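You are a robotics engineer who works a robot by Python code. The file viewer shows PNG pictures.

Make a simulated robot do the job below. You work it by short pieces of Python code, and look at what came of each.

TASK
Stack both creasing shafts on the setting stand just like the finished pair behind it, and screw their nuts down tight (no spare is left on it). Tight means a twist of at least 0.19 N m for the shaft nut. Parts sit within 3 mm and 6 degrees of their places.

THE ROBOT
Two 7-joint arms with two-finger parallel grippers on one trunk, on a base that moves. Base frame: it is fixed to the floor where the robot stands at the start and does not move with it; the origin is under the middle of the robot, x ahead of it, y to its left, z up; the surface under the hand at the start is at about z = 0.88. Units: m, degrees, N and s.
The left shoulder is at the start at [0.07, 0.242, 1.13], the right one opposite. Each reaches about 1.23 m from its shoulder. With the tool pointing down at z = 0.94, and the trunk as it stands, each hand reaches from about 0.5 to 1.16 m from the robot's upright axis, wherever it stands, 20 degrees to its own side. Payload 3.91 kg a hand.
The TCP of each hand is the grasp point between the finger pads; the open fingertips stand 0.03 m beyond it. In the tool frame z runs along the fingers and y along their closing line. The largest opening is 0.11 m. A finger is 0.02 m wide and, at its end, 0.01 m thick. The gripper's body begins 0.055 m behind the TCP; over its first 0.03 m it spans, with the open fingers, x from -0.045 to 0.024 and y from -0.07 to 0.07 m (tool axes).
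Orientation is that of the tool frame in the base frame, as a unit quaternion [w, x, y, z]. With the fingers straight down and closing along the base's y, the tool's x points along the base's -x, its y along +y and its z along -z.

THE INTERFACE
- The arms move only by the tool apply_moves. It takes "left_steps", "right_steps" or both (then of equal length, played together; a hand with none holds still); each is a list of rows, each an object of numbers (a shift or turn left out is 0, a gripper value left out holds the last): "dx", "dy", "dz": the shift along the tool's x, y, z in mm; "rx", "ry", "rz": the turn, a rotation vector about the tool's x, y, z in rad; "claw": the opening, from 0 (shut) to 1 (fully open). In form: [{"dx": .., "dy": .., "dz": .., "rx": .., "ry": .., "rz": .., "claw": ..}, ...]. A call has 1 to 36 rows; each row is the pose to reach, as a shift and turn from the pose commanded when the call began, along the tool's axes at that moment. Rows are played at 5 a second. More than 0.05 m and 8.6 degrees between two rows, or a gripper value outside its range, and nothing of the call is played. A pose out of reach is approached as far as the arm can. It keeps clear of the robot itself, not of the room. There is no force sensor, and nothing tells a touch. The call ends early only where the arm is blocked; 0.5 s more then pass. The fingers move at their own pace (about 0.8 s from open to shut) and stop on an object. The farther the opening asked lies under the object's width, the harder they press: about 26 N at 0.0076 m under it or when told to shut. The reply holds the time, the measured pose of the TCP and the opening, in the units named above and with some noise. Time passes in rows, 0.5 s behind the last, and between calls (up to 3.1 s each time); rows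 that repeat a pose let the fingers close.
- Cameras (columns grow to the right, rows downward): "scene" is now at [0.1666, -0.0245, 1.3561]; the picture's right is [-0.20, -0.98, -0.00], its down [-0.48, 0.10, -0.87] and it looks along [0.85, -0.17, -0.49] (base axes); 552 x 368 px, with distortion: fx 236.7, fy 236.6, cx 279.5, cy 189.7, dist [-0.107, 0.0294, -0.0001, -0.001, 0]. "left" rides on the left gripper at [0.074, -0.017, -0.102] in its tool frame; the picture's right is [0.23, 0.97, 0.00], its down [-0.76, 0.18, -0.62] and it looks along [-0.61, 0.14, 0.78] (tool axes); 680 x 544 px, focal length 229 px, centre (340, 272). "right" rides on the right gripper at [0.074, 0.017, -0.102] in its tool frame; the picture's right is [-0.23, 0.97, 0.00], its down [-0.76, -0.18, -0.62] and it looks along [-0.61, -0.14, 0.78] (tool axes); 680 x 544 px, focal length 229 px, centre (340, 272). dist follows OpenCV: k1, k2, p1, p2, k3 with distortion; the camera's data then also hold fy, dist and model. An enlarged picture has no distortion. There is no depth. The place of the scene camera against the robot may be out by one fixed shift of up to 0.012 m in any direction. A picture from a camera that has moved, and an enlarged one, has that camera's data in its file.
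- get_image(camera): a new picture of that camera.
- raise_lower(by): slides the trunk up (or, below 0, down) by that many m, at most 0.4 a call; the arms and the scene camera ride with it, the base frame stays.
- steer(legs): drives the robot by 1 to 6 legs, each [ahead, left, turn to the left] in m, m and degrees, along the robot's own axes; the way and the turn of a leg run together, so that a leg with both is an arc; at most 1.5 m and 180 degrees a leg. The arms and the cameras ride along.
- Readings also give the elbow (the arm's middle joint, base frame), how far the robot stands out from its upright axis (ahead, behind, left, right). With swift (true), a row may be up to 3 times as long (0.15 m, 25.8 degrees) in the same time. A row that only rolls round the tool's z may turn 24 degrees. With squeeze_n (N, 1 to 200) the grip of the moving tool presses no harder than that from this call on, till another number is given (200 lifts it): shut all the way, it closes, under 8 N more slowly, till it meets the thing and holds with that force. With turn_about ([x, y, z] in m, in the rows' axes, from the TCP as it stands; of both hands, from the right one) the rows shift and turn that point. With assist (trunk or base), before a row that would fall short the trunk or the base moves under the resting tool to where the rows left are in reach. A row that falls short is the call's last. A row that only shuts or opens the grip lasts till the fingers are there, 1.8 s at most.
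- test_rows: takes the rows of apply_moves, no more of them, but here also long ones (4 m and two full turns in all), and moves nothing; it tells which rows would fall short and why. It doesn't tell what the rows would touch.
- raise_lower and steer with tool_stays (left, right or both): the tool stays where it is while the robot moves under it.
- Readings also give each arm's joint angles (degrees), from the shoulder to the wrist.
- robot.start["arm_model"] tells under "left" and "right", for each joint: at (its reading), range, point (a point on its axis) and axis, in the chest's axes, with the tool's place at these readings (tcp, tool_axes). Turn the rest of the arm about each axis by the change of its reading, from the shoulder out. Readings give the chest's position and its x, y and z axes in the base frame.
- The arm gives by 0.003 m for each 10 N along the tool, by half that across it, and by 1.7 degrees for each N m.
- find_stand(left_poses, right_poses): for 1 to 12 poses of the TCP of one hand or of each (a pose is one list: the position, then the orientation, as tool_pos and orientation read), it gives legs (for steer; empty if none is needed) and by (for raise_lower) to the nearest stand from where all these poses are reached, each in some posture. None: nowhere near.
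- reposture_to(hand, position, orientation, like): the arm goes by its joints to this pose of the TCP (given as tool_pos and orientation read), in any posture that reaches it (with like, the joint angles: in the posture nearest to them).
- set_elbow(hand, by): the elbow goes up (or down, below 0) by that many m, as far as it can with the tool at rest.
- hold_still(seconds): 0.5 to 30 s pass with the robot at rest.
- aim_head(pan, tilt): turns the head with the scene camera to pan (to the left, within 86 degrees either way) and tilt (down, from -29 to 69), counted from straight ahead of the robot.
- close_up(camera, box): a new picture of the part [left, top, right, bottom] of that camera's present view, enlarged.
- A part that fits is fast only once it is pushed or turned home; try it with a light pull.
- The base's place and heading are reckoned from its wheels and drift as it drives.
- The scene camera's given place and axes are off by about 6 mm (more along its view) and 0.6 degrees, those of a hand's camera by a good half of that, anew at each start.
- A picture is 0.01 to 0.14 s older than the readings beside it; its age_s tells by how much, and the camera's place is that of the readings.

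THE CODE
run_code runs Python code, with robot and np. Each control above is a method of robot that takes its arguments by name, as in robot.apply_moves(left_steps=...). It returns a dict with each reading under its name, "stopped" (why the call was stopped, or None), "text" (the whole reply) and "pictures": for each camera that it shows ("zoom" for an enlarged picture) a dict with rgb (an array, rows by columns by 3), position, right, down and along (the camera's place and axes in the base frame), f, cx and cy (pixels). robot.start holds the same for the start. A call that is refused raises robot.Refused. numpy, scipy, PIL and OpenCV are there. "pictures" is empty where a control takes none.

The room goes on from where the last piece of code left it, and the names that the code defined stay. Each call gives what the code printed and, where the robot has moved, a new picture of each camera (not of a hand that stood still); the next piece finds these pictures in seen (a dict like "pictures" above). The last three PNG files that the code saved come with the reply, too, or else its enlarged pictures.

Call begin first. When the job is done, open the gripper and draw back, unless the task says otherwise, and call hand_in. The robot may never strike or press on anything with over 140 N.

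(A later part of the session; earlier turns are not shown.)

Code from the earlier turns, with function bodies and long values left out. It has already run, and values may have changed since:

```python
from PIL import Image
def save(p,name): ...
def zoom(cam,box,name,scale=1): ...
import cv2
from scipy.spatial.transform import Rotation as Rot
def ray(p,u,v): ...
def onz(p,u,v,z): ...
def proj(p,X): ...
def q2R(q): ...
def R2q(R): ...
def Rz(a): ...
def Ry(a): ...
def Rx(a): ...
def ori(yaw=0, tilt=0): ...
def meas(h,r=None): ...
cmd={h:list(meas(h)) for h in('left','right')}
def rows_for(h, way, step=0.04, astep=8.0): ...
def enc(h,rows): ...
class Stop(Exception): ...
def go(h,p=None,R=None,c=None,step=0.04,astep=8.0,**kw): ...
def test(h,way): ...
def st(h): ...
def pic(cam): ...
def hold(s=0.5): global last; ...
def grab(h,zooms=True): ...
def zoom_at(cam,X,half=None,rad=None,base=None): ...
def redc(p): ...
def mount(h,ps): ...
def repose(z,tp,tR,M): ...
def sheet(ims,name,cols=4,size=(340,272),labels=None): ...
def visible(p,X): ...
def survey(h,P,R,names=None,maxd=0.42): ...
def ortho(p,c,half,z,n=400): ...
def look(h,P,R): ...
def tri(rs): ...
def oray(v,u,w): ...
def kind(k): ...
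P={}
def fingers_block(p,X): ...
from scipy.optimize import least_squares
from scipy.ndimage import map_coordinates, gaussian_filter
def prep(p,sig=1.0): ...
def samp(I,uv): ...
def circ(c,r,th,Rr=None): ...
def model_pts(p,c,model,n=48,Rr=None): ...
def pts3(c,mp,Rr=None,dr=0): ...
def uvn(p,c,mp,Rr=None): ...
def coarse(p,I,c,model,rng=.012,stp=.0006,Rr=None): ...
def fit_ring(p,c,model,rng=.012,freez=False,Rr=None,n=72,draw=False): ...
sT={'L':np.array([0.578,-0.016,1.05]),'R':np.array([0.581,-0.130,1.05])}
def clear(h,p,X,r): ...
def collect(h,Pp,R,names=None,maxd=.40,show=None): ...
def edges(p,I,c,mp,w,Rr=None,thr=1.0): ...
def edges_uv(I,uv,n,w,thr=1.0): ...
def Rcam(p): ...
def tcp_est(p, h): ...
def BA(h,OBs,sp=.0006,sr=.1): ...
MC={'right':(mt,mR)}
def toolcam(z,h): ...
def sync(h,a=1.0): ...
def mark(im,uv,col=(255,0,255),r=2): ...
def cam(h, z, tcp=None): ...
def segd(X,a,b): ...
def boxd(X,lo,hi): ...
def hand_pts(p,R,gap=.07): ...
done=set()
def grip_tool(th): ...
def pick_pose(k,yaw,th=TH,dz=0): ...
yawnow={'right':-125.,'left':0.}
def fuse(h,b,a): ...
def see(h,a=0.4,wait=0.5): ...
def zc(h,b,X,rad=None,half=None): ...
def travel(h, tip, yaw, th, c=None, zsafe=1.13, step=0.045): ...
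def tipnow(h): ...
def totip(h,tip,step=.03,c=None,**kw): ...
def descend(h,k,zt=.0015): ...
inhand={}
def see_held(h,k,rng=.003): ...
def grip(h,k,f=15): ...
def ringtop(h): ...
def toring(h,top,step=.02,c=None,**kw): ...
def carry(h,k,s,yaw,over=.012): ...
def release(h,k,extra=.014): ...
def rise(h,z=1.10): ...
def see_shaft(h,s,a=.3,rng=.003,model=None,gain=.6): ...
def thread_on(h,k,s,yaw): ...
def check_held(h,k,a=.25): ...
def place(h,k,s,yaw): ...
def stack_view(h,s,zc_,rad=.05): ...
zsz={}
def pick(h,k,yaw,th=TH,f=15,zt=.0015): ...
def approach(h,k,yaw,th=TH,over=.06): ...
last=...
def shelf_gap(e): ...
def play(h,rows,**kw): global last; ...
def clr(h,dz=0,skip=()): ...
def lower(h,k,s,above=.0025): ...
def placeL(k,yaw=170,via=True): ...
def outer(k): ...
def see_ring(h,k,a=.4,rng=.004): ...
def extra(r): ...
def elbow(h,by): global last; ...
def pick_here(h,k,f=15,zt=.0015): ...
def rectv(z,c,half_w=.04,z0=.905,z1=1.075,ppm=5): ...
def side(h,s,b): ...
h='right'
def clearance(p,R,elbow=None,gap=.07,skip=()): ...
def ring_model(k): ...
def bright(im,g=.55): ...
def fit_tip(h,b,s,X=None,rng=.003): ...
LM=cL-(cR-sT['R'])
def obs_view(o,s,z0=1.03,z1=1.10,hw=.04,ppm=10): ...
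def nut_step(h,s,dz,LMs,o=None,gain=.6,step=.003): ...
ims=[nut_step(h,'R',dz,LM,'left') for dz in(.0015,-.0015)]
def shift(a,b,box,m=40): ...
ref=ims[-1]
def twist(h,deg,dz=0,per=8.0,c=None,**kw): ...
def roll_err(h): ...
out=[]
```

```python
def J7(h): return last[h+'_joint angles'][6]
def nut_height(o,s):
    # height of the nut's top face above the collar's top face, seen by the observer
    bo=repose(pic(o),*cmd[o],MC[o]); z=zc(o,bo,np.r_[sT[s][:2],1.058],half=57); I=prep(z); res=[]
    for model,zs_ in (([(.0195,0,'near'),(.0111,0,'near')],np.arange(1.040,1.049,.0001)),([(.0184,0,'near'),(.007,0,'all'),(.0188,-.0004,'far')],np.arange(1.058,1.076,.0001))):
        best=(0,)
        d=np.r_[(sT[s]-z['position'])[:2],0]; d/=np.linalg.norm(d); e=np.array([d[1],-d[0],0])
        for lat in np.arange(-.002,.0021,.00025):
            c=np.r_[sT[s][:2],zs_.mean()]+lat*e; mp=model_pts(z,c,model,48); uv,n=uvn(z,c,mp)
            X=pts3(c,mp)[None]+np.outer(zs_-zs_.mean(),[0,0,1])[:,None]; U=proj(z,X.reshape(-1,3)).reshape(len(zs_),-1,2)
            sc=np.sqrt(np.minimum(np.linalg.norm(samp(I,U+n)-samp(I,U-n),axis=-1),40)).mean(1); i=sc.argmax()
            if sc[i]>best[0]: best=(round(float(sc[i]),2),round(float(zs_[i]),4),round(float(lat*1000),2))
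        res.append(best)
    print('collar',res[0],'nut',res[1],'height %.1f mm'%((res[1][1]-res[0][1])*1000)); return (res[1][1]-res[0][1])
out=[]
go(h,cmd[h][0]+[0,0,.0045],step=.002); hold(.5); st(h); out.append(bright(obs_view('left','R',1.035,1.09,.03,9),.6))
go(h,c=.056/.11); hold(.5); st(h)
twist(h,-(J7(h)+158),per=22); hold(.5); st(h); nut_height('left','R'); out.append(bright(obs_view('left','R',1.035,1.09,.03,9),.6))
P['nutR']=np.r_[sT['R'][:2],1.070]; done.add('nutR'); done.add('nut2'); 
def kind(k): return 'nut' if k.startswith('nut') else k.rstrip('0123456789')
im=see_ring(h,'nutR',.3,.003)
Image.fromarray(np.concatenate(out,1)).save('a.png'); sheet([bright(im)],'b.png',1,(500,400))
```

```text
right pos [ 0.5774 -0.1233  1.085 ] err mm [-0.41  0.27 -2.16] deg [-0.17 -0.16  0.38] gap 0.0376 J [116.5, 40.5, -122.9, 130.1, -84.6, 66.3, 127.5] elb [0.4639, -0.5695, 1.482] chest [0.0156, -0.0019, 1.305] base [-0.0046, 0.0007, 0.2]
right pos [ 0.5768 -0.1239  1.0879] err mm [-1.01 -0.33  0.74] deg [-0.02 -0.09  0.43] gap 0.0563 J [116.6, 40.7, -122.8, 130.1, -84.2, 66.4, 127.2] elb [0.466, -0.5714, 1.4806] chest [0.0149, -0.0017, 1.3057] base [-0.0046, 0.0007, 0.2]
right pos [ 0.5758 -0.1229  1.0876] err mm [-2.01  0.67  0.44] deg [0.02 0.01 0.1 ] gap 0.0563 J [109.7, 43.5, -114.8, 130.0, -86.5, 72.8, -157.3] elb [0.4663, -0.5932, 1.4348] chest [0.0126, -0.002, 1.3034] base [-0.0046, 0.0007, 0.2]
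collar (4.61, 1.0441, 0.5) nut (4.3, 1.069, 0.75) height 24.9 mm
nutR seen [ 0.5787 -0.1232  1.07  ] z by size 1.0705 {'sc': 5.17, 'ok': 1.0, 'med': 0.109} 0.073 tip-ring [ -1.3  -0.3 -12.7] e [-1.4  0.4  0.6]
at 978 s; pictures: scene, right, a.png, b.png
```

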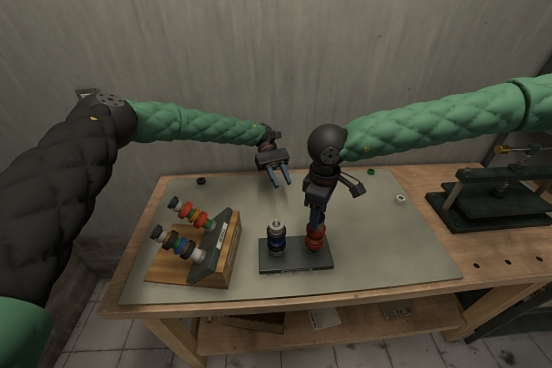

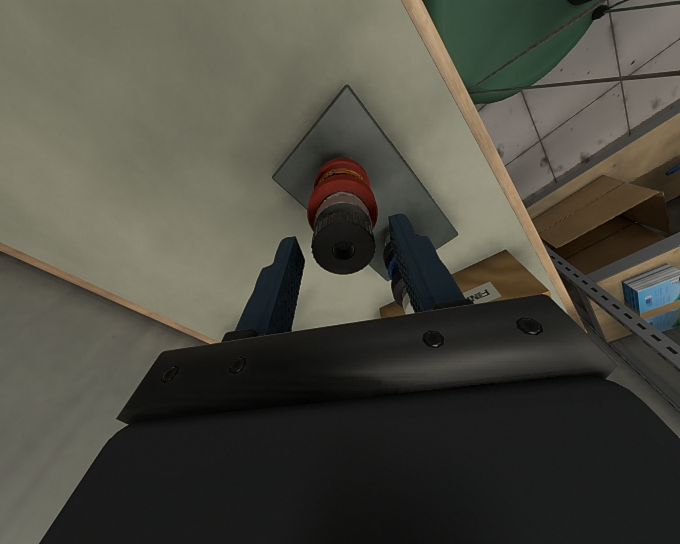

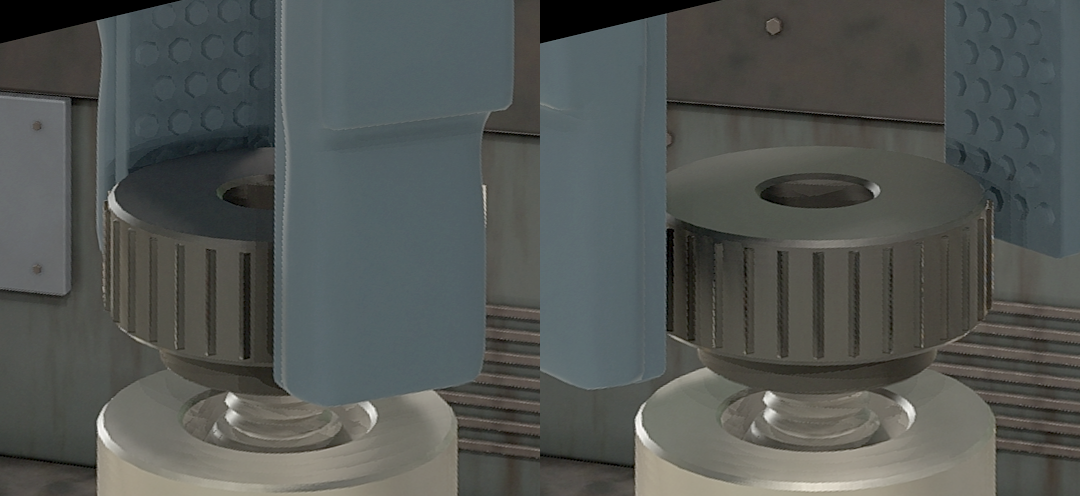

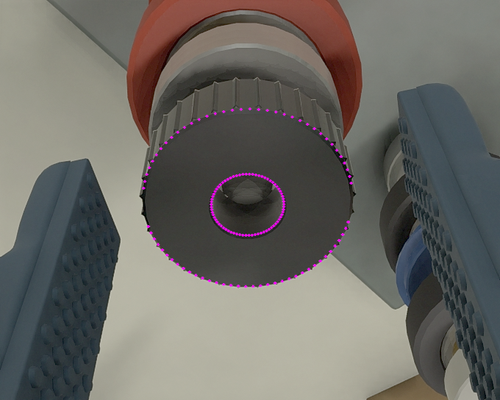

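```python
def centre(h,k,depth=.0125):
    for i in range(3):
        d=np.r_[(P[k]-tipnow(h))[:2],P[k][2]+np.clip(zsz[k],-.001,.001)*.5-depth-tipnow(h)[2]]
        if np.linalg.norm(d[:2])<.0007 and abs(d[2])<.001: break
        go(h,cmd[h][0]+.8*d); see_ring(h,k,.15,.002)
def stroke(h,k,s,o,deg=315,f=10):
    centre(h,k)
    go(h,c=0,squeeze_n=f); hold(.5); g0=last[h+'_finger_gap']
    errs=[]
    for i in range(3):
        twist(h,deg/3,.00175*deg/360/3); hold(.5); errs.append((round(roll_err(h),2),((meas(h)[0]-cmd[h][0])*1000).round(1),last[h+'_finger_gap']))
    print('gap',g0,errs)
    go(h,c=.056/.11); hold(.5); print('roll err open',round(roll_err(h),2))
    twist(h,-(J7(h)+158),per=22); P[k][2]-=.00175*deg/360
    im=see_ring(h,k,.3,.002); return nut_height(o,s)
for i in range(3):
    hh=stroke(h,'nutR','R','left')
    if hh<.018+.0022: break
st(h); Image.fromarray(bright(obs_view('left','R',1.035,1.09,.03,9),.6)).save('a.png')
```

```text
nutR seen [ 0.5785 -0.1232  1.07  ] z by size 1.0704 {'sc': 5.15, 'ok': 0.99, 'med': 0.112} 0.08 tip-ring [ -0.    0.1 -12.5] e [ 0.   0.4 -0.9]
gap 0.0373 [(np.float64(0.27), array([-0.6, -0.9, -0.5]), 0.0373), (np.float64(-0.03), array([-0.2, -0.5,  0.3]), 0.0365), (np.float64(0.04), array([-1. , -1.3, -0.2]), 0.0365)]
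roll err open 0.04
nutR seen [ 0.5782 -0.1237  1.0685] z by size 1.0693 {'sc': 4.98, 'ok': 1.0, 'med': 0.124} 0.078 tip-ring [  0.1   0.3 -13. ] e [-0.6 -1.  -1.7]
collar (4.74, 1.0441, 0.5) nut (4.28, 1.0674, 0.75) height 23.3 mm
gap 0.0378 [(np.float64(0.22), array([-0.9,  0.7,  0.2]), 0.0378), (np.float64(0.03), array([ 0.5, -1.4, -0.5]), 0.0376), (np.float64(0.02), array([ 0.3, -0.3, -0.8]), 0.0376)]
roll err open -0.23
nutR seen [ 0.5777 -0.1236  1.0669] z by size 1.0672 {'sc': 5.24, 'ok': 1.0, 'med': 0.088} 0.064 tip-ring [  0.9   0.2 -12.8] e [1.4 0.1 0.5]
collar (4.91, 1.0441, 0.75) nut (4.67, 1.0659, 1.0) height 21.8 mm
nutR seen [ 0.5784 -0.1247  1.0669] z by size 1.0670 {'sc': 5.18, 'ok': 1.0, 'med': 0.084} 0.084 tip-ring [ -0.5   1.4 -12.5] e [-0.4  1.5 -0.1]
nutR seen [ 0.578  -0.1245  1.0669] z by size 1.0669 {'sc': 5.31, 'ok': 1.0, 'med': 0.06} 0.064 tip-ring [  0.2   0.1 -12.5] e [-0.4  0.7 -0. ]
gap 0.037 [(np.float64(0.09), array([-0.5,  0.8, -0. ]), 0.037), (np.float64(-0.1), array([-0.4,  0.6,  0.2]), 0.0369), (np.float64(-0.26), array([ 0. ,  0.8, -1.1]), 0.0369)]
roll err open -0.27
nutR seen [ 0.5782 -0.1237  1.0654] z by size 1.0651 {'sc': 5.33, 'ok': 1.0, 'med': 0.074} 0.076 tip-ring [  0.2  -0.6 -12.6] e [ 0.8  0.1 -0.2]
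collar (5.05, 1.0441, 0.75) nut (4.81, 1.0644, 1.0) height 20.3 mm
right pos [ 0.5782 -0.124   1.0831] err mm [-0.29  0.32  0.25] deg [0.04 0.06 0.12] gap 0.056 J [110.0, 43.4, -115.5, 129.8, -86.5, 72.1, -157.6] elb [0.4664, -0.5883, 1.4291] chest [0.0148, -0.0022, 1.3027] base [-0.0046, 0.0007, 0.2]
at 1037 s; pictures: scene, right, a.png
```

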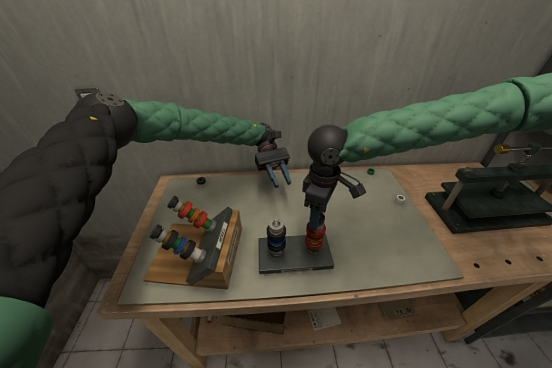

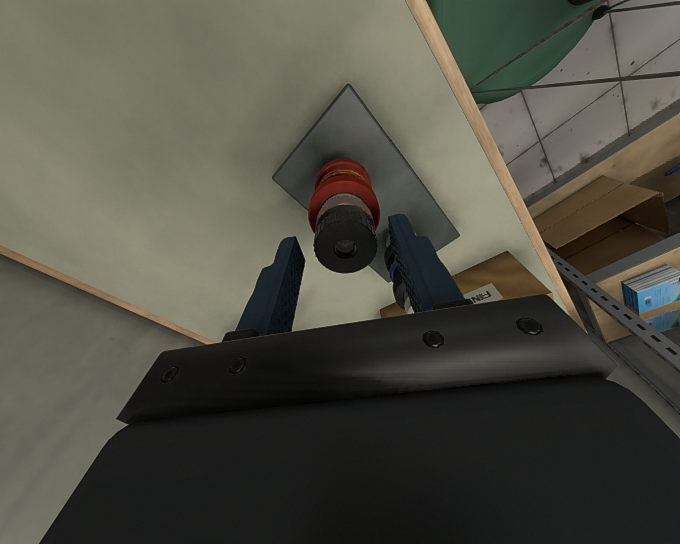

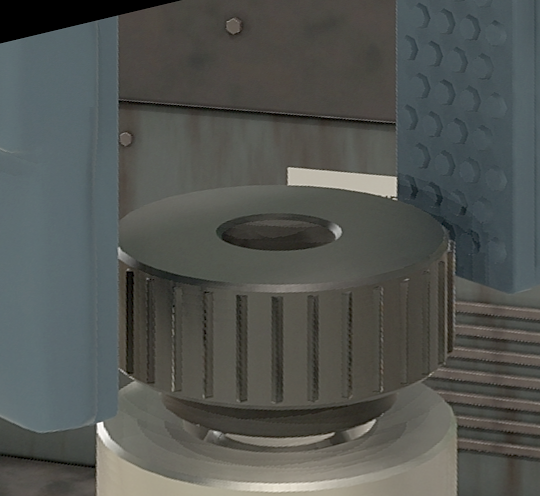

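```python
def knurl(h,top=.0175,N=None):
    z=toolcam(zoom_at(h,np.array([0,0,top+.006]),half=57,base=toolcam(pic(h),h)),h); I=prep(z,.7).mean(-1).astype(np.float32)
    a0=np.arctan2(MC[h][0][1],MC[h][0][0]); th=a0+np.radians(np.arange(-50,50,.2)); pr=0
    for dz in(.004,.006,.008):
        uv=proj(z,np.stack([.0192*np.cos(th),.0192*np.sin(th),0*th+top+dz],1)).astype(np.float32); pr=pr+cv2.remap(I,uv[None,:,0],uv[None,:,1],cv2.INTER_LINEAR)[0]
    g=np.abs(pr-gaussian_filter(pr,12)); g=(g-g.mean())*np.hanning(len(g))
    if N is None: return [(n,round(abs((g*np.exp(-1j*n*th)).sum()))) for n in range(22,41)]
    c=(g*np.exp(-1j*N*th)).sum(); return round(float(-np.degrees(np.angle(c))/N),2),round(float(abs(c)))
k='nutR'; centre(h,k); go(h,c=0,squeeze_n=10); hold(.5); print(knurl(h))
```

```text
[(22, 87), (23, 68), (24, 41), (25, 21), (26, 11), (27, 65), (28, 186), (29, 363), (30, 571), (31, 771), (32, 915), (33, 968), (34, 915), (35, 764), (36, 552), (37, 325), (38, 143), (39, 113), (40, 166)]
at 1039 s; pictures: scene, right, 2244_zoom.png
```

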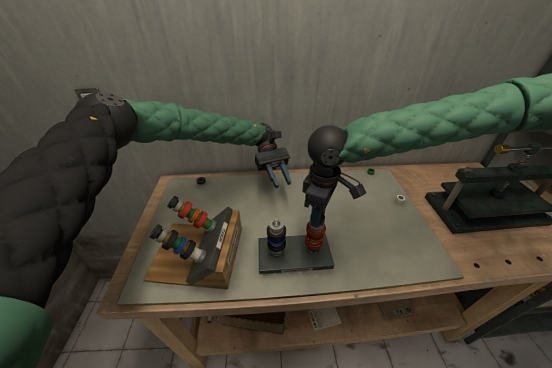

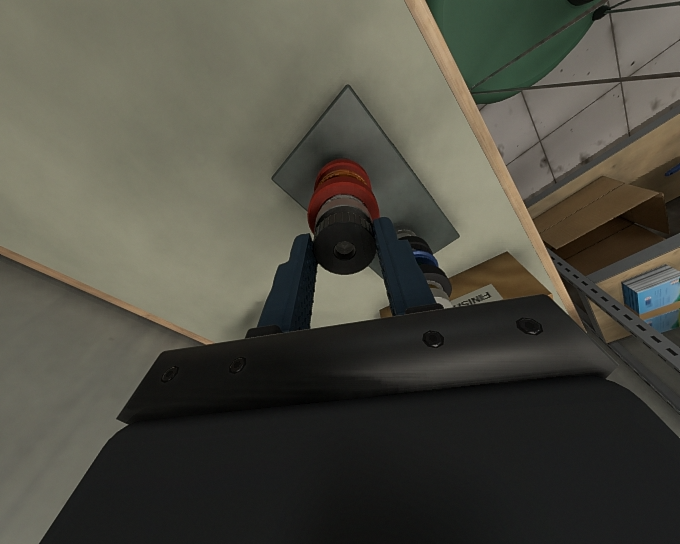

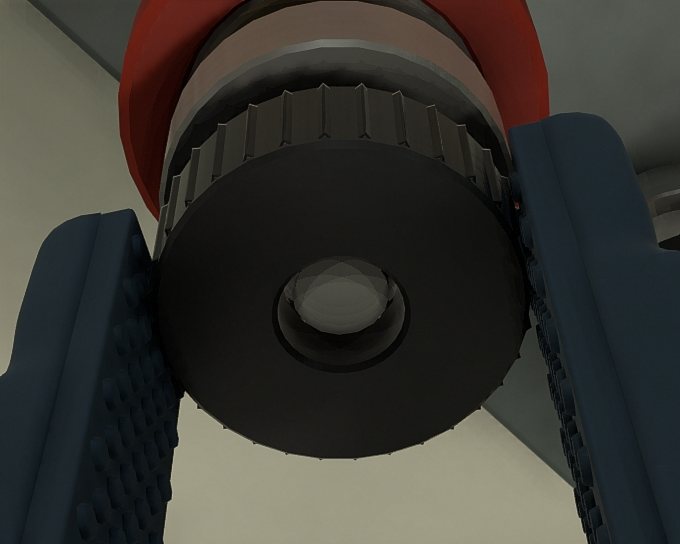

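```python
def wrap(a,p=360/33): return (a+p/2)%p-p/2
def creep(h,k,stepdeg=16,Jmax=160):
    ph,_=knurl(h,N=33); tot=0
    while J7(h)+stepdeg<Jmax:
        twist(h,stepdeg,.00175*stepdeg/360); hold(.5); p2,amp=knurl(h,N=33); d=wrap(p2-ph); ph=p2; tot+=stepdeg
        print(tot,'slip %.1f'%d,'amp',amp,'roll err %.2f'%roll_err(h),'J7',J7(h),'gap',last[h+'_finger_gap'])
        if abs(d)>1.8 or roll_err(h)<-.9: return tot,True
    return tot,False
tot,hit=creep(h,k); P[k][2]-=.00175*tot/360; print(tot,hit); nut_height('left','R')
Image.fromarray(bright(obs_view('left','R',1.035,1.09,.03,9),.6)).save('a.png')
```

```text
16 slip -0.0 amp 923 roll err -0.01 J7 -141.1 gap 0.0378
32 slip -0.3 amp 1063 roll err 0.06 J7 -125.1 gap 0.0378
48 slip -0.2 amp 1442 roll err 0.01 J7 -108.9 gap 0.0377
64 slip -0.1 amp 1494 roll err -0.04 J7 -93.4 gap 0.0377
80 slip -0.8 amp 1325 roll err -0.12 J7 -77.4 gap 0.0377
96 slip -0.6 amp 1547 roll err -0.07 J7 -61.7 gap 0.0377
112 slip -0.3 amp 1371 roll err -0.01 J7 -45.2 gap 0.0377
128 slip -0.6 amp 1606 roll err 0.02 J7 -29.3 gap 0.0376
144 slip -0.1 amp 1628 roll err -0.03 J7 -13.6 gap 0.0376
160 slip -0.1 amp 1713 roll err -0.05 J7 2.4 gap 0.0376
176 slip 0.1 amp 1433 roll err -0.03 J7 18.7 gap 0.0376
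192 slip -0.2 amp 1387 roll err -0.22 J7 34.4 gap 0.0376
208 slip -0.2 amp 1435 roll err 0.03 J7 50.5 gap 0.0376
224 slip 0.0 amp 1235 roll err -0.26 J7 66.2 gap 0.0376
240 slip 0.5 amp 1144 roll err 0.06 J7 82.7 gap 0.0376
256 slip 0.0 amp 1212 roll err 0.17 J7 98.6 gap 0.0376
272 slip -0.3 amp 1297 roll err 0.20 J7 114.7 gap 0.0376
288 slip 0.0 amp 1294 roll err 0.09 J7 130.3 gap 0.0376
304 slip -0.2 amp 1325 roll err -0.27 J7 145.9 gap 0.0376
304 False
collar (4.76, 1.044, 0.5) nut (1.7, 1.0693, -1.0) height 25.3 mm
at 1062 s; pictures: scene, right, a.png
```

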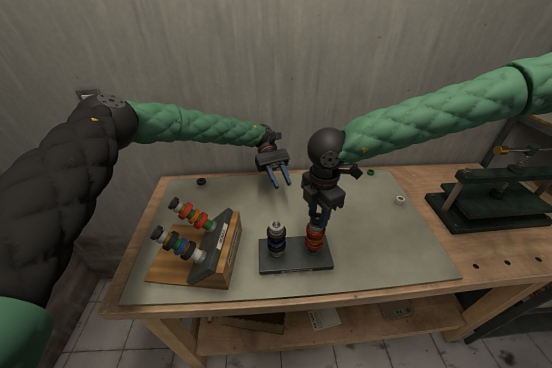

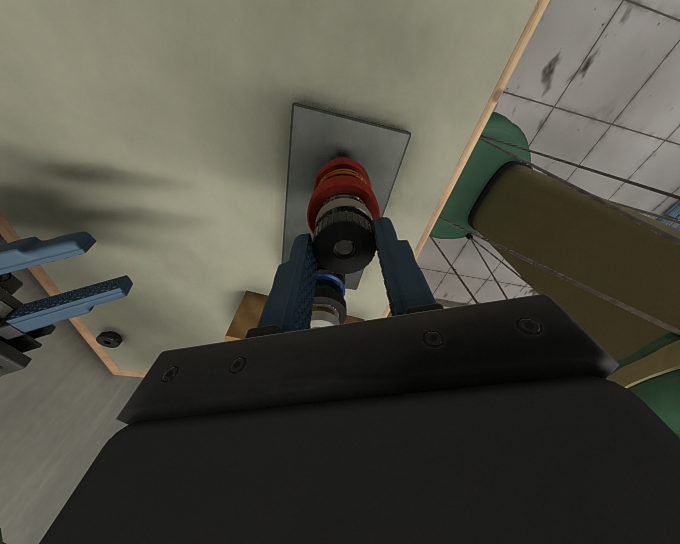

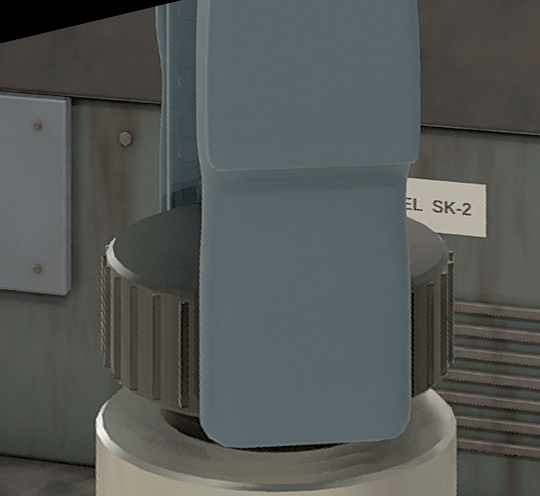

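```python
def regrip(h,k,s,o,f=10,Jstart=-158):
    go(h,c=.056/.11); hold(.5); twist(h,-(J7(h)-Jstart),per=22); see_ring(h,k,.3,.002)
    if o: nut_height(o,s)
    centre(h,k); go(h,c=0,squeeze_n=f); hold(.5)
regrip(h,k,'R','left')
tot,hit=creep(h,k); P[k][2]-=.00175*tot/360; print(tot,hit)
Image.fromarray(bright(obs_view('left','R',1.035,1.09,.03,9),.6)).save('a.png')
```

```text
nutR seen [ 0.5784 -0.1238  1.0639] z by size 1.0644 {'sc': 5.33, 'ok': 1.0, 'med': 0.102} 0.088 tip-ring [ -0.3  -0.3 -12.9] e [-1.4  0.7 -1.3]
collar (4.75, 1.0441, 0.75) nut (4.24, 1.0629, 1.0) height 18.8 mm
16 slip 2.1 amp 910 roll err -0.13 J7 -141.6 gap 0.0373
16 True
at 1071 s; pictures: scene, right, a.png
```

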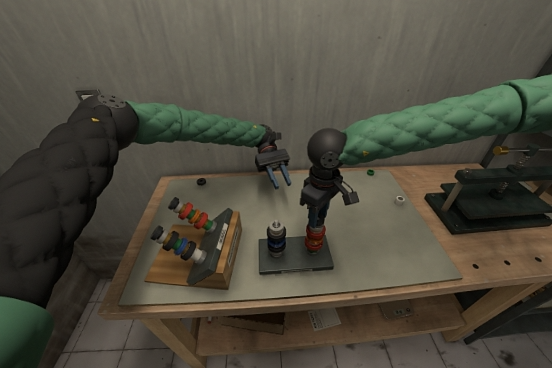

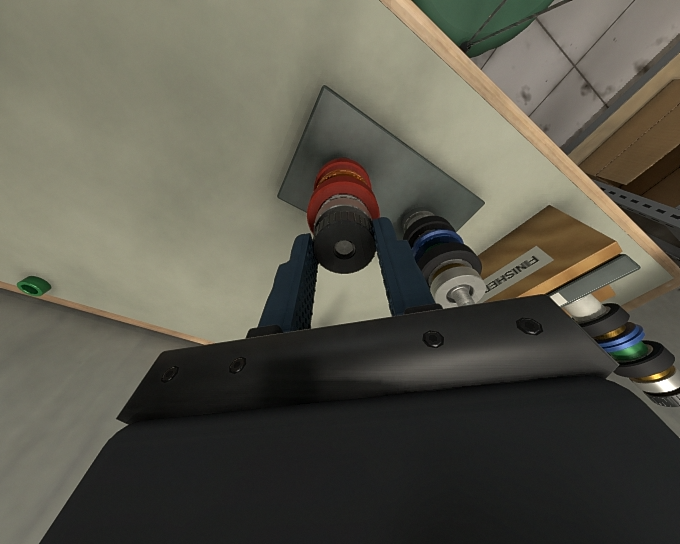

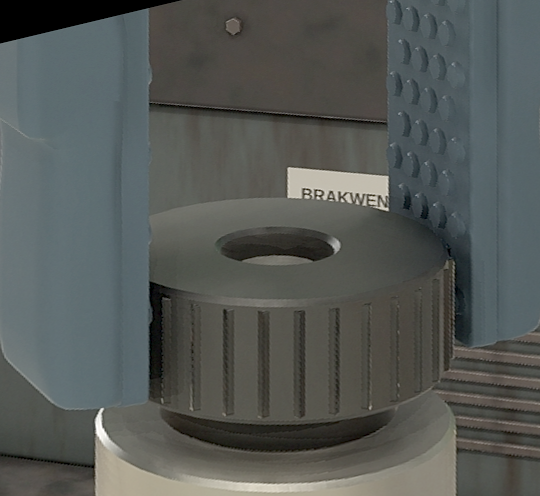

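```python
tot,hit=creep(h,k); P[k][2]-=.00175*tot/360; print(tot,hit)
Image.fromarray(bright(obs_view('left','R',1.035,1.09,.03,9),.6)).save('a.png')
```

```text
16 slip 2.5 amp 768 roll err -0.29 J7 -125.9 gap 0.0369
16 True
at 1072 s; pictures: scene, right, a.png
```

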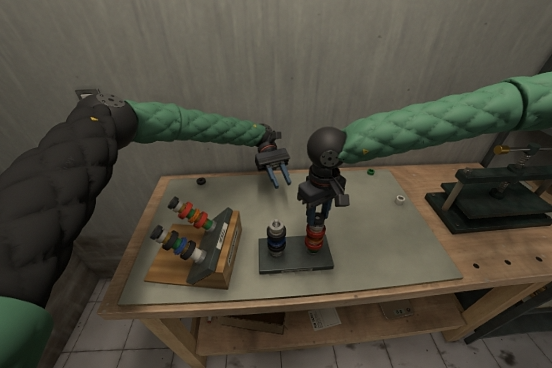

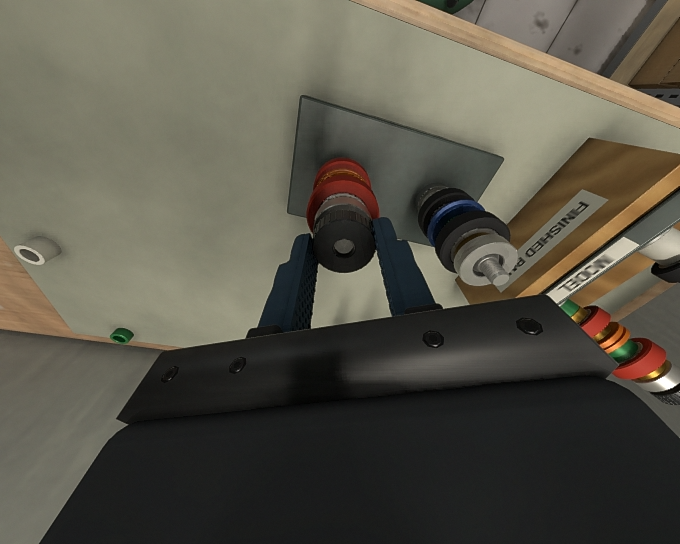

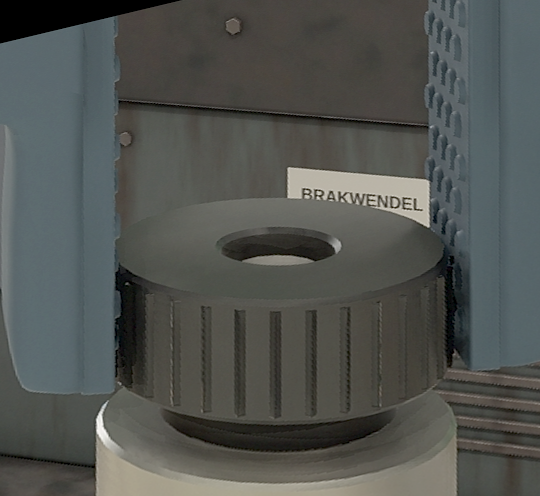

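```python
def fine(h,n,stepdeg=4):
    ph,_=knurl(h,N=33); tot=0
    for i in range(n):
        twist(h,stepdeg,0); hold(.5); p2,amp=knurl(h,N=33); d=wrap(p2-ph); ph=p2; tot+=stepdeg+d
        print('slip %.1f'%d,'nut turned %.1f'%tot,'amp',amp,'roll err %.2f'%roll_err(h),'J7',J7(h),'gap',last[h+'_finger_gap'],((meas(h)[0]-cmd[h][0])*1000).round(1))
fine(h,6)
Image.fromarray(bright(obs_view('left','R',1.035,1.09,.03,9),.6)).save('a.png')
```

```text
slip -3.3 nut turned 0.7 amp 844 roll err -0.17 J7 -121.7 gap 0.0374 [-0.2  0.7 -0.2]
slip -3.4 nut turned 1.3 amp 883 roll err -0.56 J7 -118.1 gap 0.0378 [-0.3  0.6 -0.1]
slip -4.3 nut turned 0.9 amp 926 roll err -0.02 J7 -113.5 gap 0.0376 [-0.1  0.7 -0.1]
slip -3.3 nut turned 1.6 amp 930 roll err -0.09 J7 -109.5 gap 0.0376 [-0.8  0.5 -0. ]
slip -4.2 nut turned 1.5 amp 1030 roll err -0.07 J7 -105.6 gap 0.0373 [-0.3  0.6  0.1]
slip -3.7 nut turned 1.7 amp 1308 roll err -0.05 J7 -101.7 gap 0.0369 [-0.7  0.   1.7]
at 1079 s; pictures: scene, right, a.png
```

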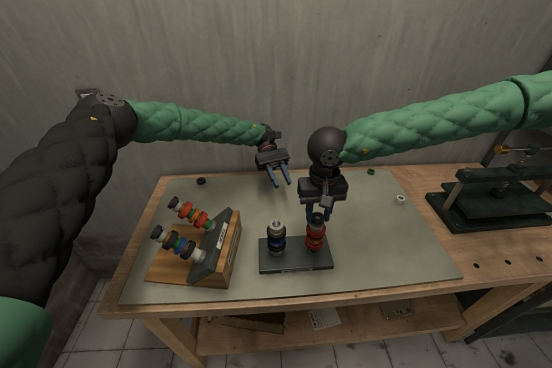

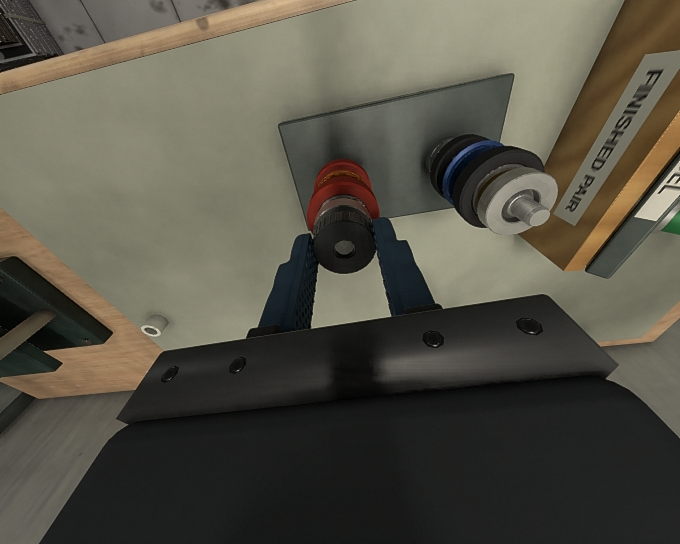

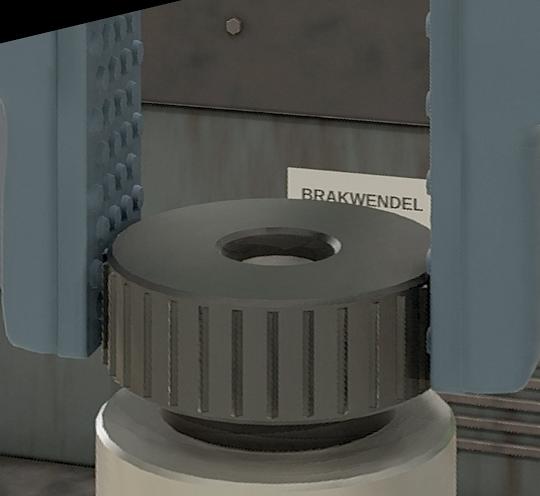

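```python
PC=np.array([[0.5194,-0.1793],[0.514,0.039],[0.6325,0.0435],[0.637,-0.1758]])
def plate_angle(h,draw=False,edges_=((0,1),)):
    b=repose(pic(h),*cmd[h],MC[h]); U=proj(b,np.c_[PC,np.full(4,.912)]); c=(U.min(0)+U.max(0))/2; hw=max((U[:,0].max()-U[:,0].min())/2,(U[:,1].max()-U[:,1].min())/2*1.25)+8
    c[0]=np.clip(c[0],hw,680-hw); c[1]=np.clip(c[1],hw*.8,544-hw*.8)
    z=repose(robot.close_up(camera=h,box=[float(c[0]-hw),float(c[1]-hw*.8),float(c[0]+hw),float(c[1]+hw*.8)])['pictures']['zoom'],*cmd[h],MC[h]); I=prep(z,1.2); out=[]; im=z['rgb'].copy()
    for i,j in edges_:
        t=np.linspace(.06,.94,160)[:,None]; X=np.c_[PC[i]+t*(PC[j]-PC[i]),np.full(len(t),.912)]; uv=proj(z,X); d=uv[-1]-uv[0]; d/=np.linalg.norm(d); n=np.tile([d[1],-d[0]],(len(t),1))
        e,_,ok=edges_uv(I,uv,n,9,3)
        W=np.array([onz(z,u,v,.912)[:2] for u,v in e[ok]]); a=(PC[j]-PC[i])/np.linalg.norm(PC[j]-PC[i]); s_=(W-PC[i])@a*1000; r_=(W-PC[i])@np.array([-a[1],a[0]])*1000
        f=least_squares(lambda x:x[0]+x[1]*s_-r_,[np.median(r_),0],loss='cauchy',f_scale=.1); out.append((np.degrees(f.x[1]),np.median(np.abs(f.fun))))
        mark(im,e[ok],r=1)
    return (out,im) if draw else out[0]
def obs_phase(o,s,ztop=1.0628):
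    bo=repose(pic(o),*cmd[o],MC[o]); z=zc(o,bo,np.r_[sT[s][:2],1.058],half=57); I=prep(z,.7).mean(-1).astype(np.float32)
    d=z['position']-sT[s]; a0=np.arctan2(d[1],d[0]); th=a0+np.radians(np.arange(-35,35,.2)); pr=0
    for dz in(.004,.006,.008):
        uv=proj(z,np.stack([sT[s][0]+.0192*np.cos(th),sT[s][1]+.0192*np.sin(th),0*th+ztop-dz],1)).astype(np.float32); pr=pr+cv2.remap(I,uv[None,:,0],uv[None,:,1],cv2.INTER_LINEAR)[0]
    g=np.abs(pr-gaussian_filter(pr,12)); g=(g-g.mean())*np.hanning(len(g)); c=(g*np.exp(-1j*33*th)).sum(); return float(np.degrees(np.angle(c))/33)
def probe(h,n,stepdeg,o=None,s=None,tag=''):
    rows=[]
    for i in range(n):
        twist(h,stepdeg,0); hold(.5); a,res=plate_angle(h); rows.append((a,res,roll_err(h),obs_phase(o,s) if o else 0))
    rows=np.array(rows); print(tag,'lag',(-rows[:,0]).round(2),'fit',rows[:,1].max().round(2),'read',rows[:,2].round(2),'nut',rows[:,3].round(1),'gap',last[h+'_finger_gap']); return -rows[:,0]
go(h,c=.050/.11); hold(.5); twist(h,-24,per=8); twist(h,4)
o_,im=plate_angle(h,True); print(o_); sheet([im],'a.png',1,(680,544))
base=probe(h,8,2,'left','R','open')
```

```text
[(np.float64(-0.07218404501743719), np.float64(0.028858964820269284))]
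open lag [-0.01 -0.01 -0.01 -0.28 -0.1  -0.1  -0.1  -0.23] fit 0.03 read [-0.2  -0.2  -0.22  0.1  -0.06 -0.09 -0.13  0.16] nut [0.8 1.  1.1 0.9 1.  0.9 0.9 0.8] gap 0.0498
at 1091 s; pictures: scene, right, a.png
```

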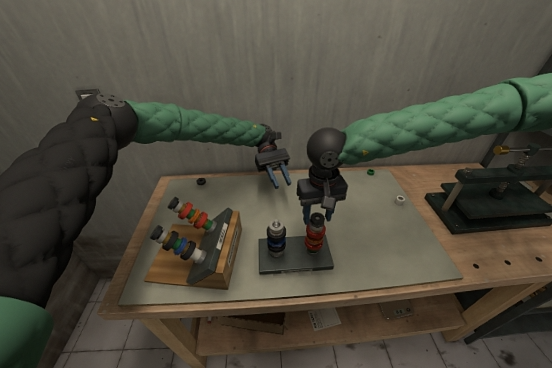

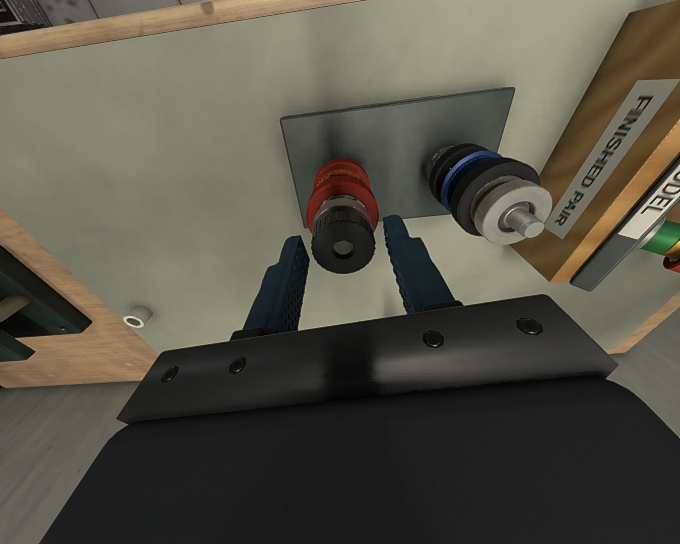

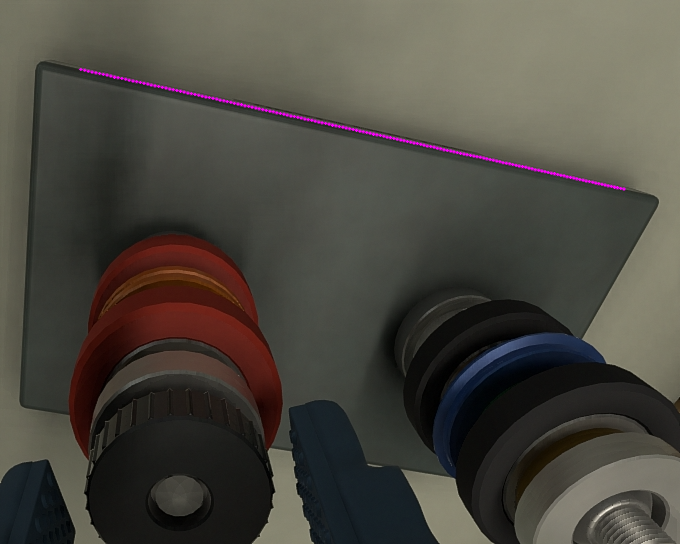

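```python
def trial(h,f,o,s,n=8,stepdeg=2):
    go(h,c=.050/.11); hold(.5); twist(h,-(n*stepdeg+4),per=8); twist(h,4)
    go(h,c=0,squeeze_n=f); hold(.8)
    return probe(h,n,stepdeg,o,s,'%g N'%f)
l10=trial(h,10,'left','R'); print('T',((l10[3:].mean()-base.mean())/1.7).round(2))
l20=trial(h,20,'left','R'); print('T',((l20[3:].mean()-base.mean())/1.7).round(2))
Image.fromarray(bright(obs_view('left','R',1.035,1.09,.03,9),.6)).save('a.png')
```

```text
10 N lag [ 0.38  0.16  0.15 -0.06  0.09  0.25 -0.03  0.07] fit 0.05 read [-0.53 -0.44 -0.33 -0.26 -0.28 -0.44 -0.13 -0.18] nut [1.4 1.4 0.7 0.6 0.5 1.1 1.  1.3] gap 0.0375
T 0.1
20 N lag [0.4  0.41 0.44 0.4  0.26 0.41 0.23 0.21] fit 0.02 read [-0.53 -0.56 -0.58 -0.6  -0.53 -0.56 -0.37 -0.41] nut [2.6 3.6 4.  3.9 3.6 3.5 4.  3.6] gap 0.0373
T 0.24
at 1114 s; pictures: scene, right, a.png
```

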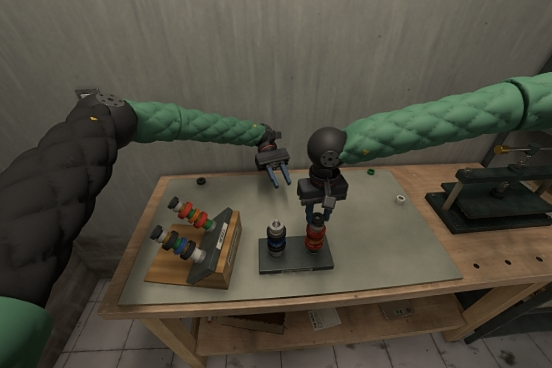

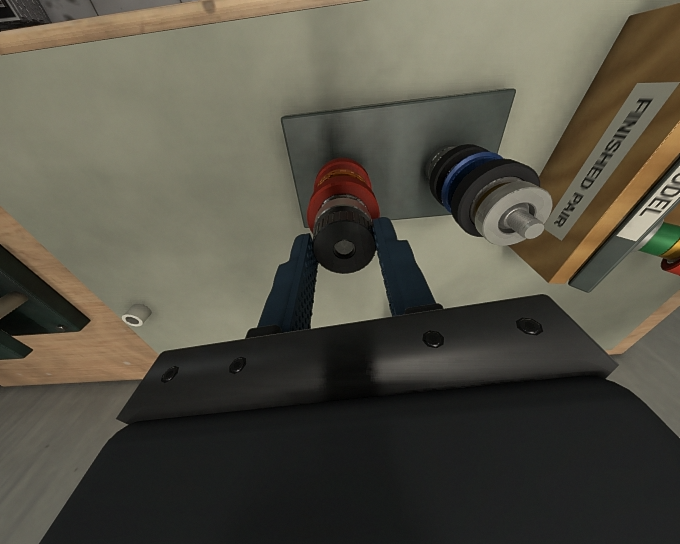

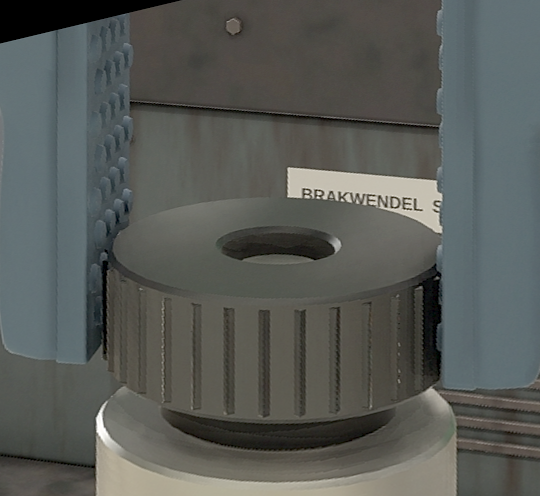

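```python
l26=trial(h,200,'left','R',n=12); print('T',((l26[3:].mean()-base.mean())/1.7).round(2))
a0,_=plate_angle(h); go(h,c=.056/.11); hold(.8); a1,_=plate_angle(h); print('spring-back on opening %.2f deg'%(a1-a0),'nut phase',obs_phase('left','R'))
base2=probe(h,4,2,'left','R','open')
nut_height('left','R'); Image.fromarray(bright(obs_view('left','R',1.035,1.09,.03,9),.6)).save('a.png')
```

```text
200 N lag [0.57 0.65 0.47 0.51 0.72 1.03 0.91 0.72 0.67 0.5  0.58 0.63] fit 0.03 read [-0.79 -0.9  -0.65 -0.65 -0.89 -1.14 -1.16 -0.83 -0.87 -0.68 -0.71 -0.64] nut [ 3.8  5.4 -3.6 -1.6 -0.2 -0.5 -0.4 -0.3 -0.2 -0.7 -0.4 -0.1] gap 0.0372
T 0.47
spring-back on opening 1.00 deg nut phase -0.8789093821976426
open lag [-0.08 -0.03 -0.05 -0.05] fit 0.09 read [-0.12 -0.16  0.01 -0.04] nut [-0.8 -0.7 -0.8 -0.9] gap 0.0563
collar (4.99, 1.044, 0.5) nut (4.67, 1.0628, 0.75) height 18.8 mm
at 1137 s; pictures: scene, right, a.png
```

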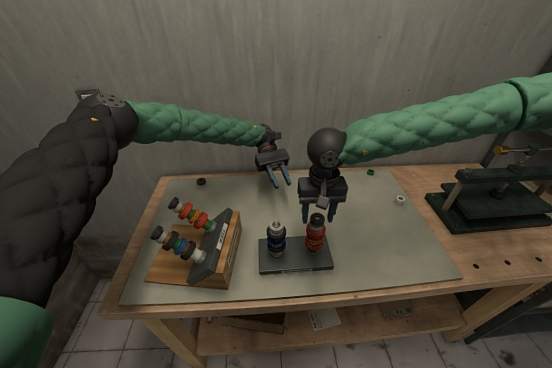

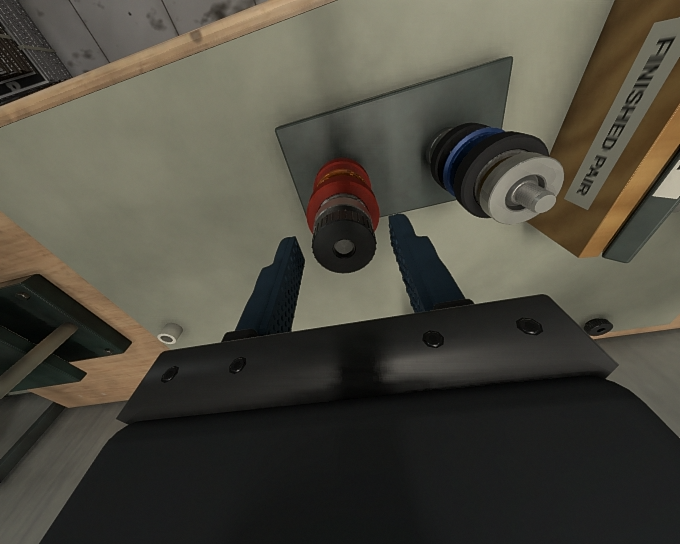

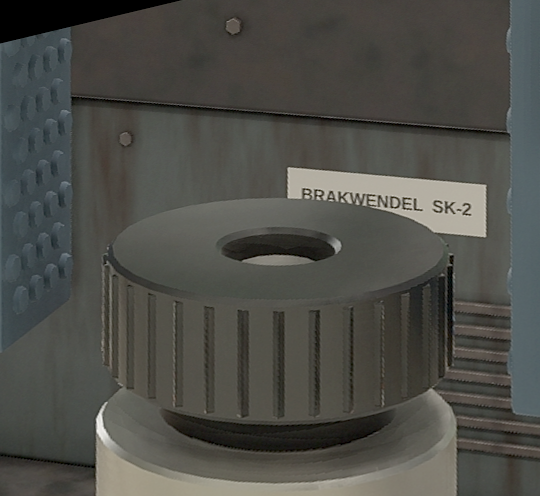

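```python
print(yawnow)
h='right'; totip(h,tipnow(h)+[0,0,.03],step=.01); see(h,.5,0)
travel(h,[0.70,-0.36,1.16],-20,0,c=.3,zsafe=1.14); st(h)
h='left'; see(h,.9)
totip(h,[0.755,-0.045,1.14]); travel(h,[0.82,0.05,1.14],60,0,c=.6); see(h,.9); st(h)
k='nut1'; travel(h,np.r_[P[k][:2],1.13],60,0,c=.6); see(h,.9); st(h); print(clr(h,-.235,skip=(k,)))
```

```text
{'right': 0.4000000000000341, 'left': 20}
right pos [ 0.6965 -0.3608  1.1911] err mm [-3.5 -0.8  1.1] deg [-0.02 -0.11 -0.39] gap 0.0333 J [119.3, 61.9, -116.9, 114.3, -78.8, 83.8, -111.0] elb [0.3245, -0.7034, 1.4342] chest [0.0142, -0.0046, 1.3094] base [-0.0046, 0.0007, 0.2]
left pos [0.8209 0.0497 1.1724] err mm [ 1.18 -0.62 -0.13] deg [ 0.04  0.02 -0.01] gap 0.0662 J [121.0, 22.6, -127.0, 94.2, -61.1, 66.4, -63.5] elb [0.5183, 0.4255, 1.55] chest [0.0127, -0.0033, 1.3056] base [-0.0046, 0.0007, 0.2]
left pos [0.9528 0.2928 1.1567] err mm [-0.61 -0.14 -0.41] deg [0.01 0.09 0.02] gap 0.0662 J [113.3, 33.8, -125.6, 74.4, -64.8, 74.7, -88.9] elb [0.5063, 0.5179, 1.4684] chest [0.014, -0.0016, 1.3035] base [-0.0046, 0.0007, 0.2]
[(30, 'wall'), (88, 'mf'), (133, 'mn')]
at 1148 s; pictures: scene, right, left
```

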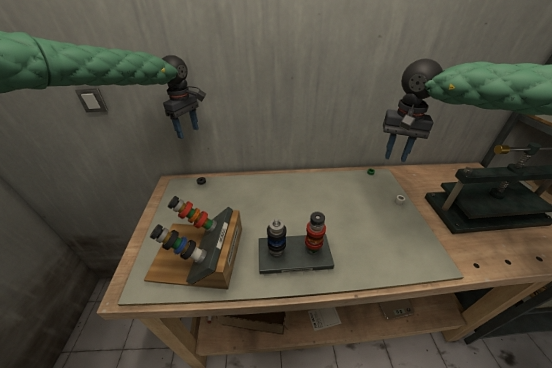

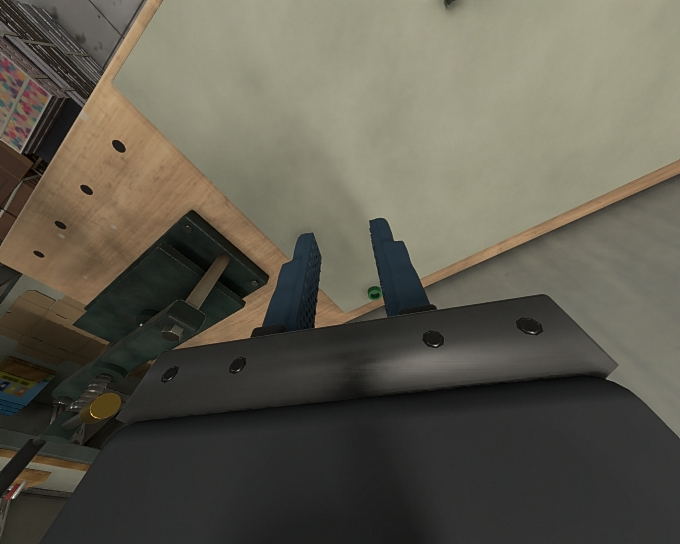

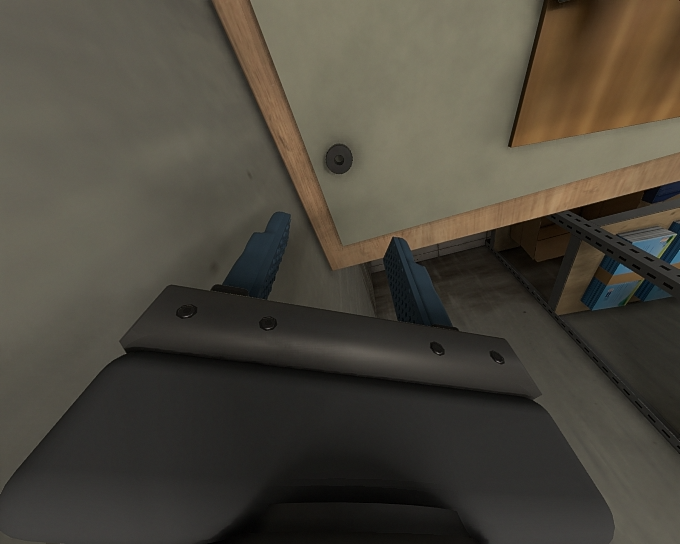

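```python
travel(h,np.r_[P[k][:2],1.13],20,0); see(h,.7,0); print(clr(h,-.235,skip=(k,)))
totip(h,np.r_[P[k][:2],.96],step=.04); ims=[see_ring(h,k,.7,.005)]; st(h); print(clr(h,-.062,skip=(k,)))
ims+=descend(h,k,zt=.005)
d=(P[k]-tipnow(h))[:2]
if np.linalg.norm(d)>.0009:
    totip(h,tipnow(h)+np.r_[.8*d,0]); ims[-1]=see_ring(h,k,.3)
ims+=grip(h,k,15); print(inhand[h])
sheet([bright(i) for i in ims],'a.png',3,(500,400))
```

```text
[(48, 'wall'), (86, 'mf'), (130, 'mn')]
nut1 seen [0.954  0.2923 0.911 ] z by size 0.9106 {'sc': 4.83, 'ok': 1.0, 'med': 0.12} 0.124 tip-ring [-1.  -1.8 48.9] e [-1.2 -0.9 -0.2]
left pos [0.9531 0.2899 0.9902] err mm [ 0.06 -0.6   0.32] deg [-0.03  0.09  0.09] gap 0.0662 J [100.7, 33.5, -123.4, 73.0, -72.7, 66.6, -126.4] elb [0.5349, 0.5146, 1.3743] chest [0.0124, -0.0023, 1.3066] base [-0.0046, 0.0007, 0.2]
[(50, 'wall'), (118, 'mf'), (137, 'model')]
nut1 seen [0.9536 0.2921 0.911 ] z by size 0.9115 {'sc': 5.31, 'ok': 1.0, 'med': 0.114} 0.117 tip-ring [0.6 0.2 1.1] e [ 0.5 -0.2 -1.7]
nut1 seen [0.9531 0.2921 0.911 ] z by size 0.9105 {'sc': 5.33, 'ok': 1.0, 'med': 0.095} 0.115 tip-ring [  1.1  -0.1 -13.1] e [ 1.5 -0.5 -0.3]
nut1 seen [0.9534 0.2925 0.911 ] z by size 0.9104 {'sc': 5.31, 'ok': 1.0, 'med': 0.102} 0.115 tip-ring [ -0.1  -0.4 -13. ] e [0.1 0.3 0.3]
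nut1 held: top centre vs tip mm [ 0.97  0.61 11.97] moved [ 0.92  0.22 -1.07] {'sc': 4.72, 'ok': 1.0, 'med': 0.118} gap 0.0374
nut1 held: top centre vs tip mm [ 1.    0.42 12.18] moved [ 0.03 -0.18  0.21] {'sc': 4.73, 'ok': 1.0, 'med': 0.106} gap 0.0374
[-0.0011  0.      0.0178]
at 1161 s; pictures: scene, left, a.png
```

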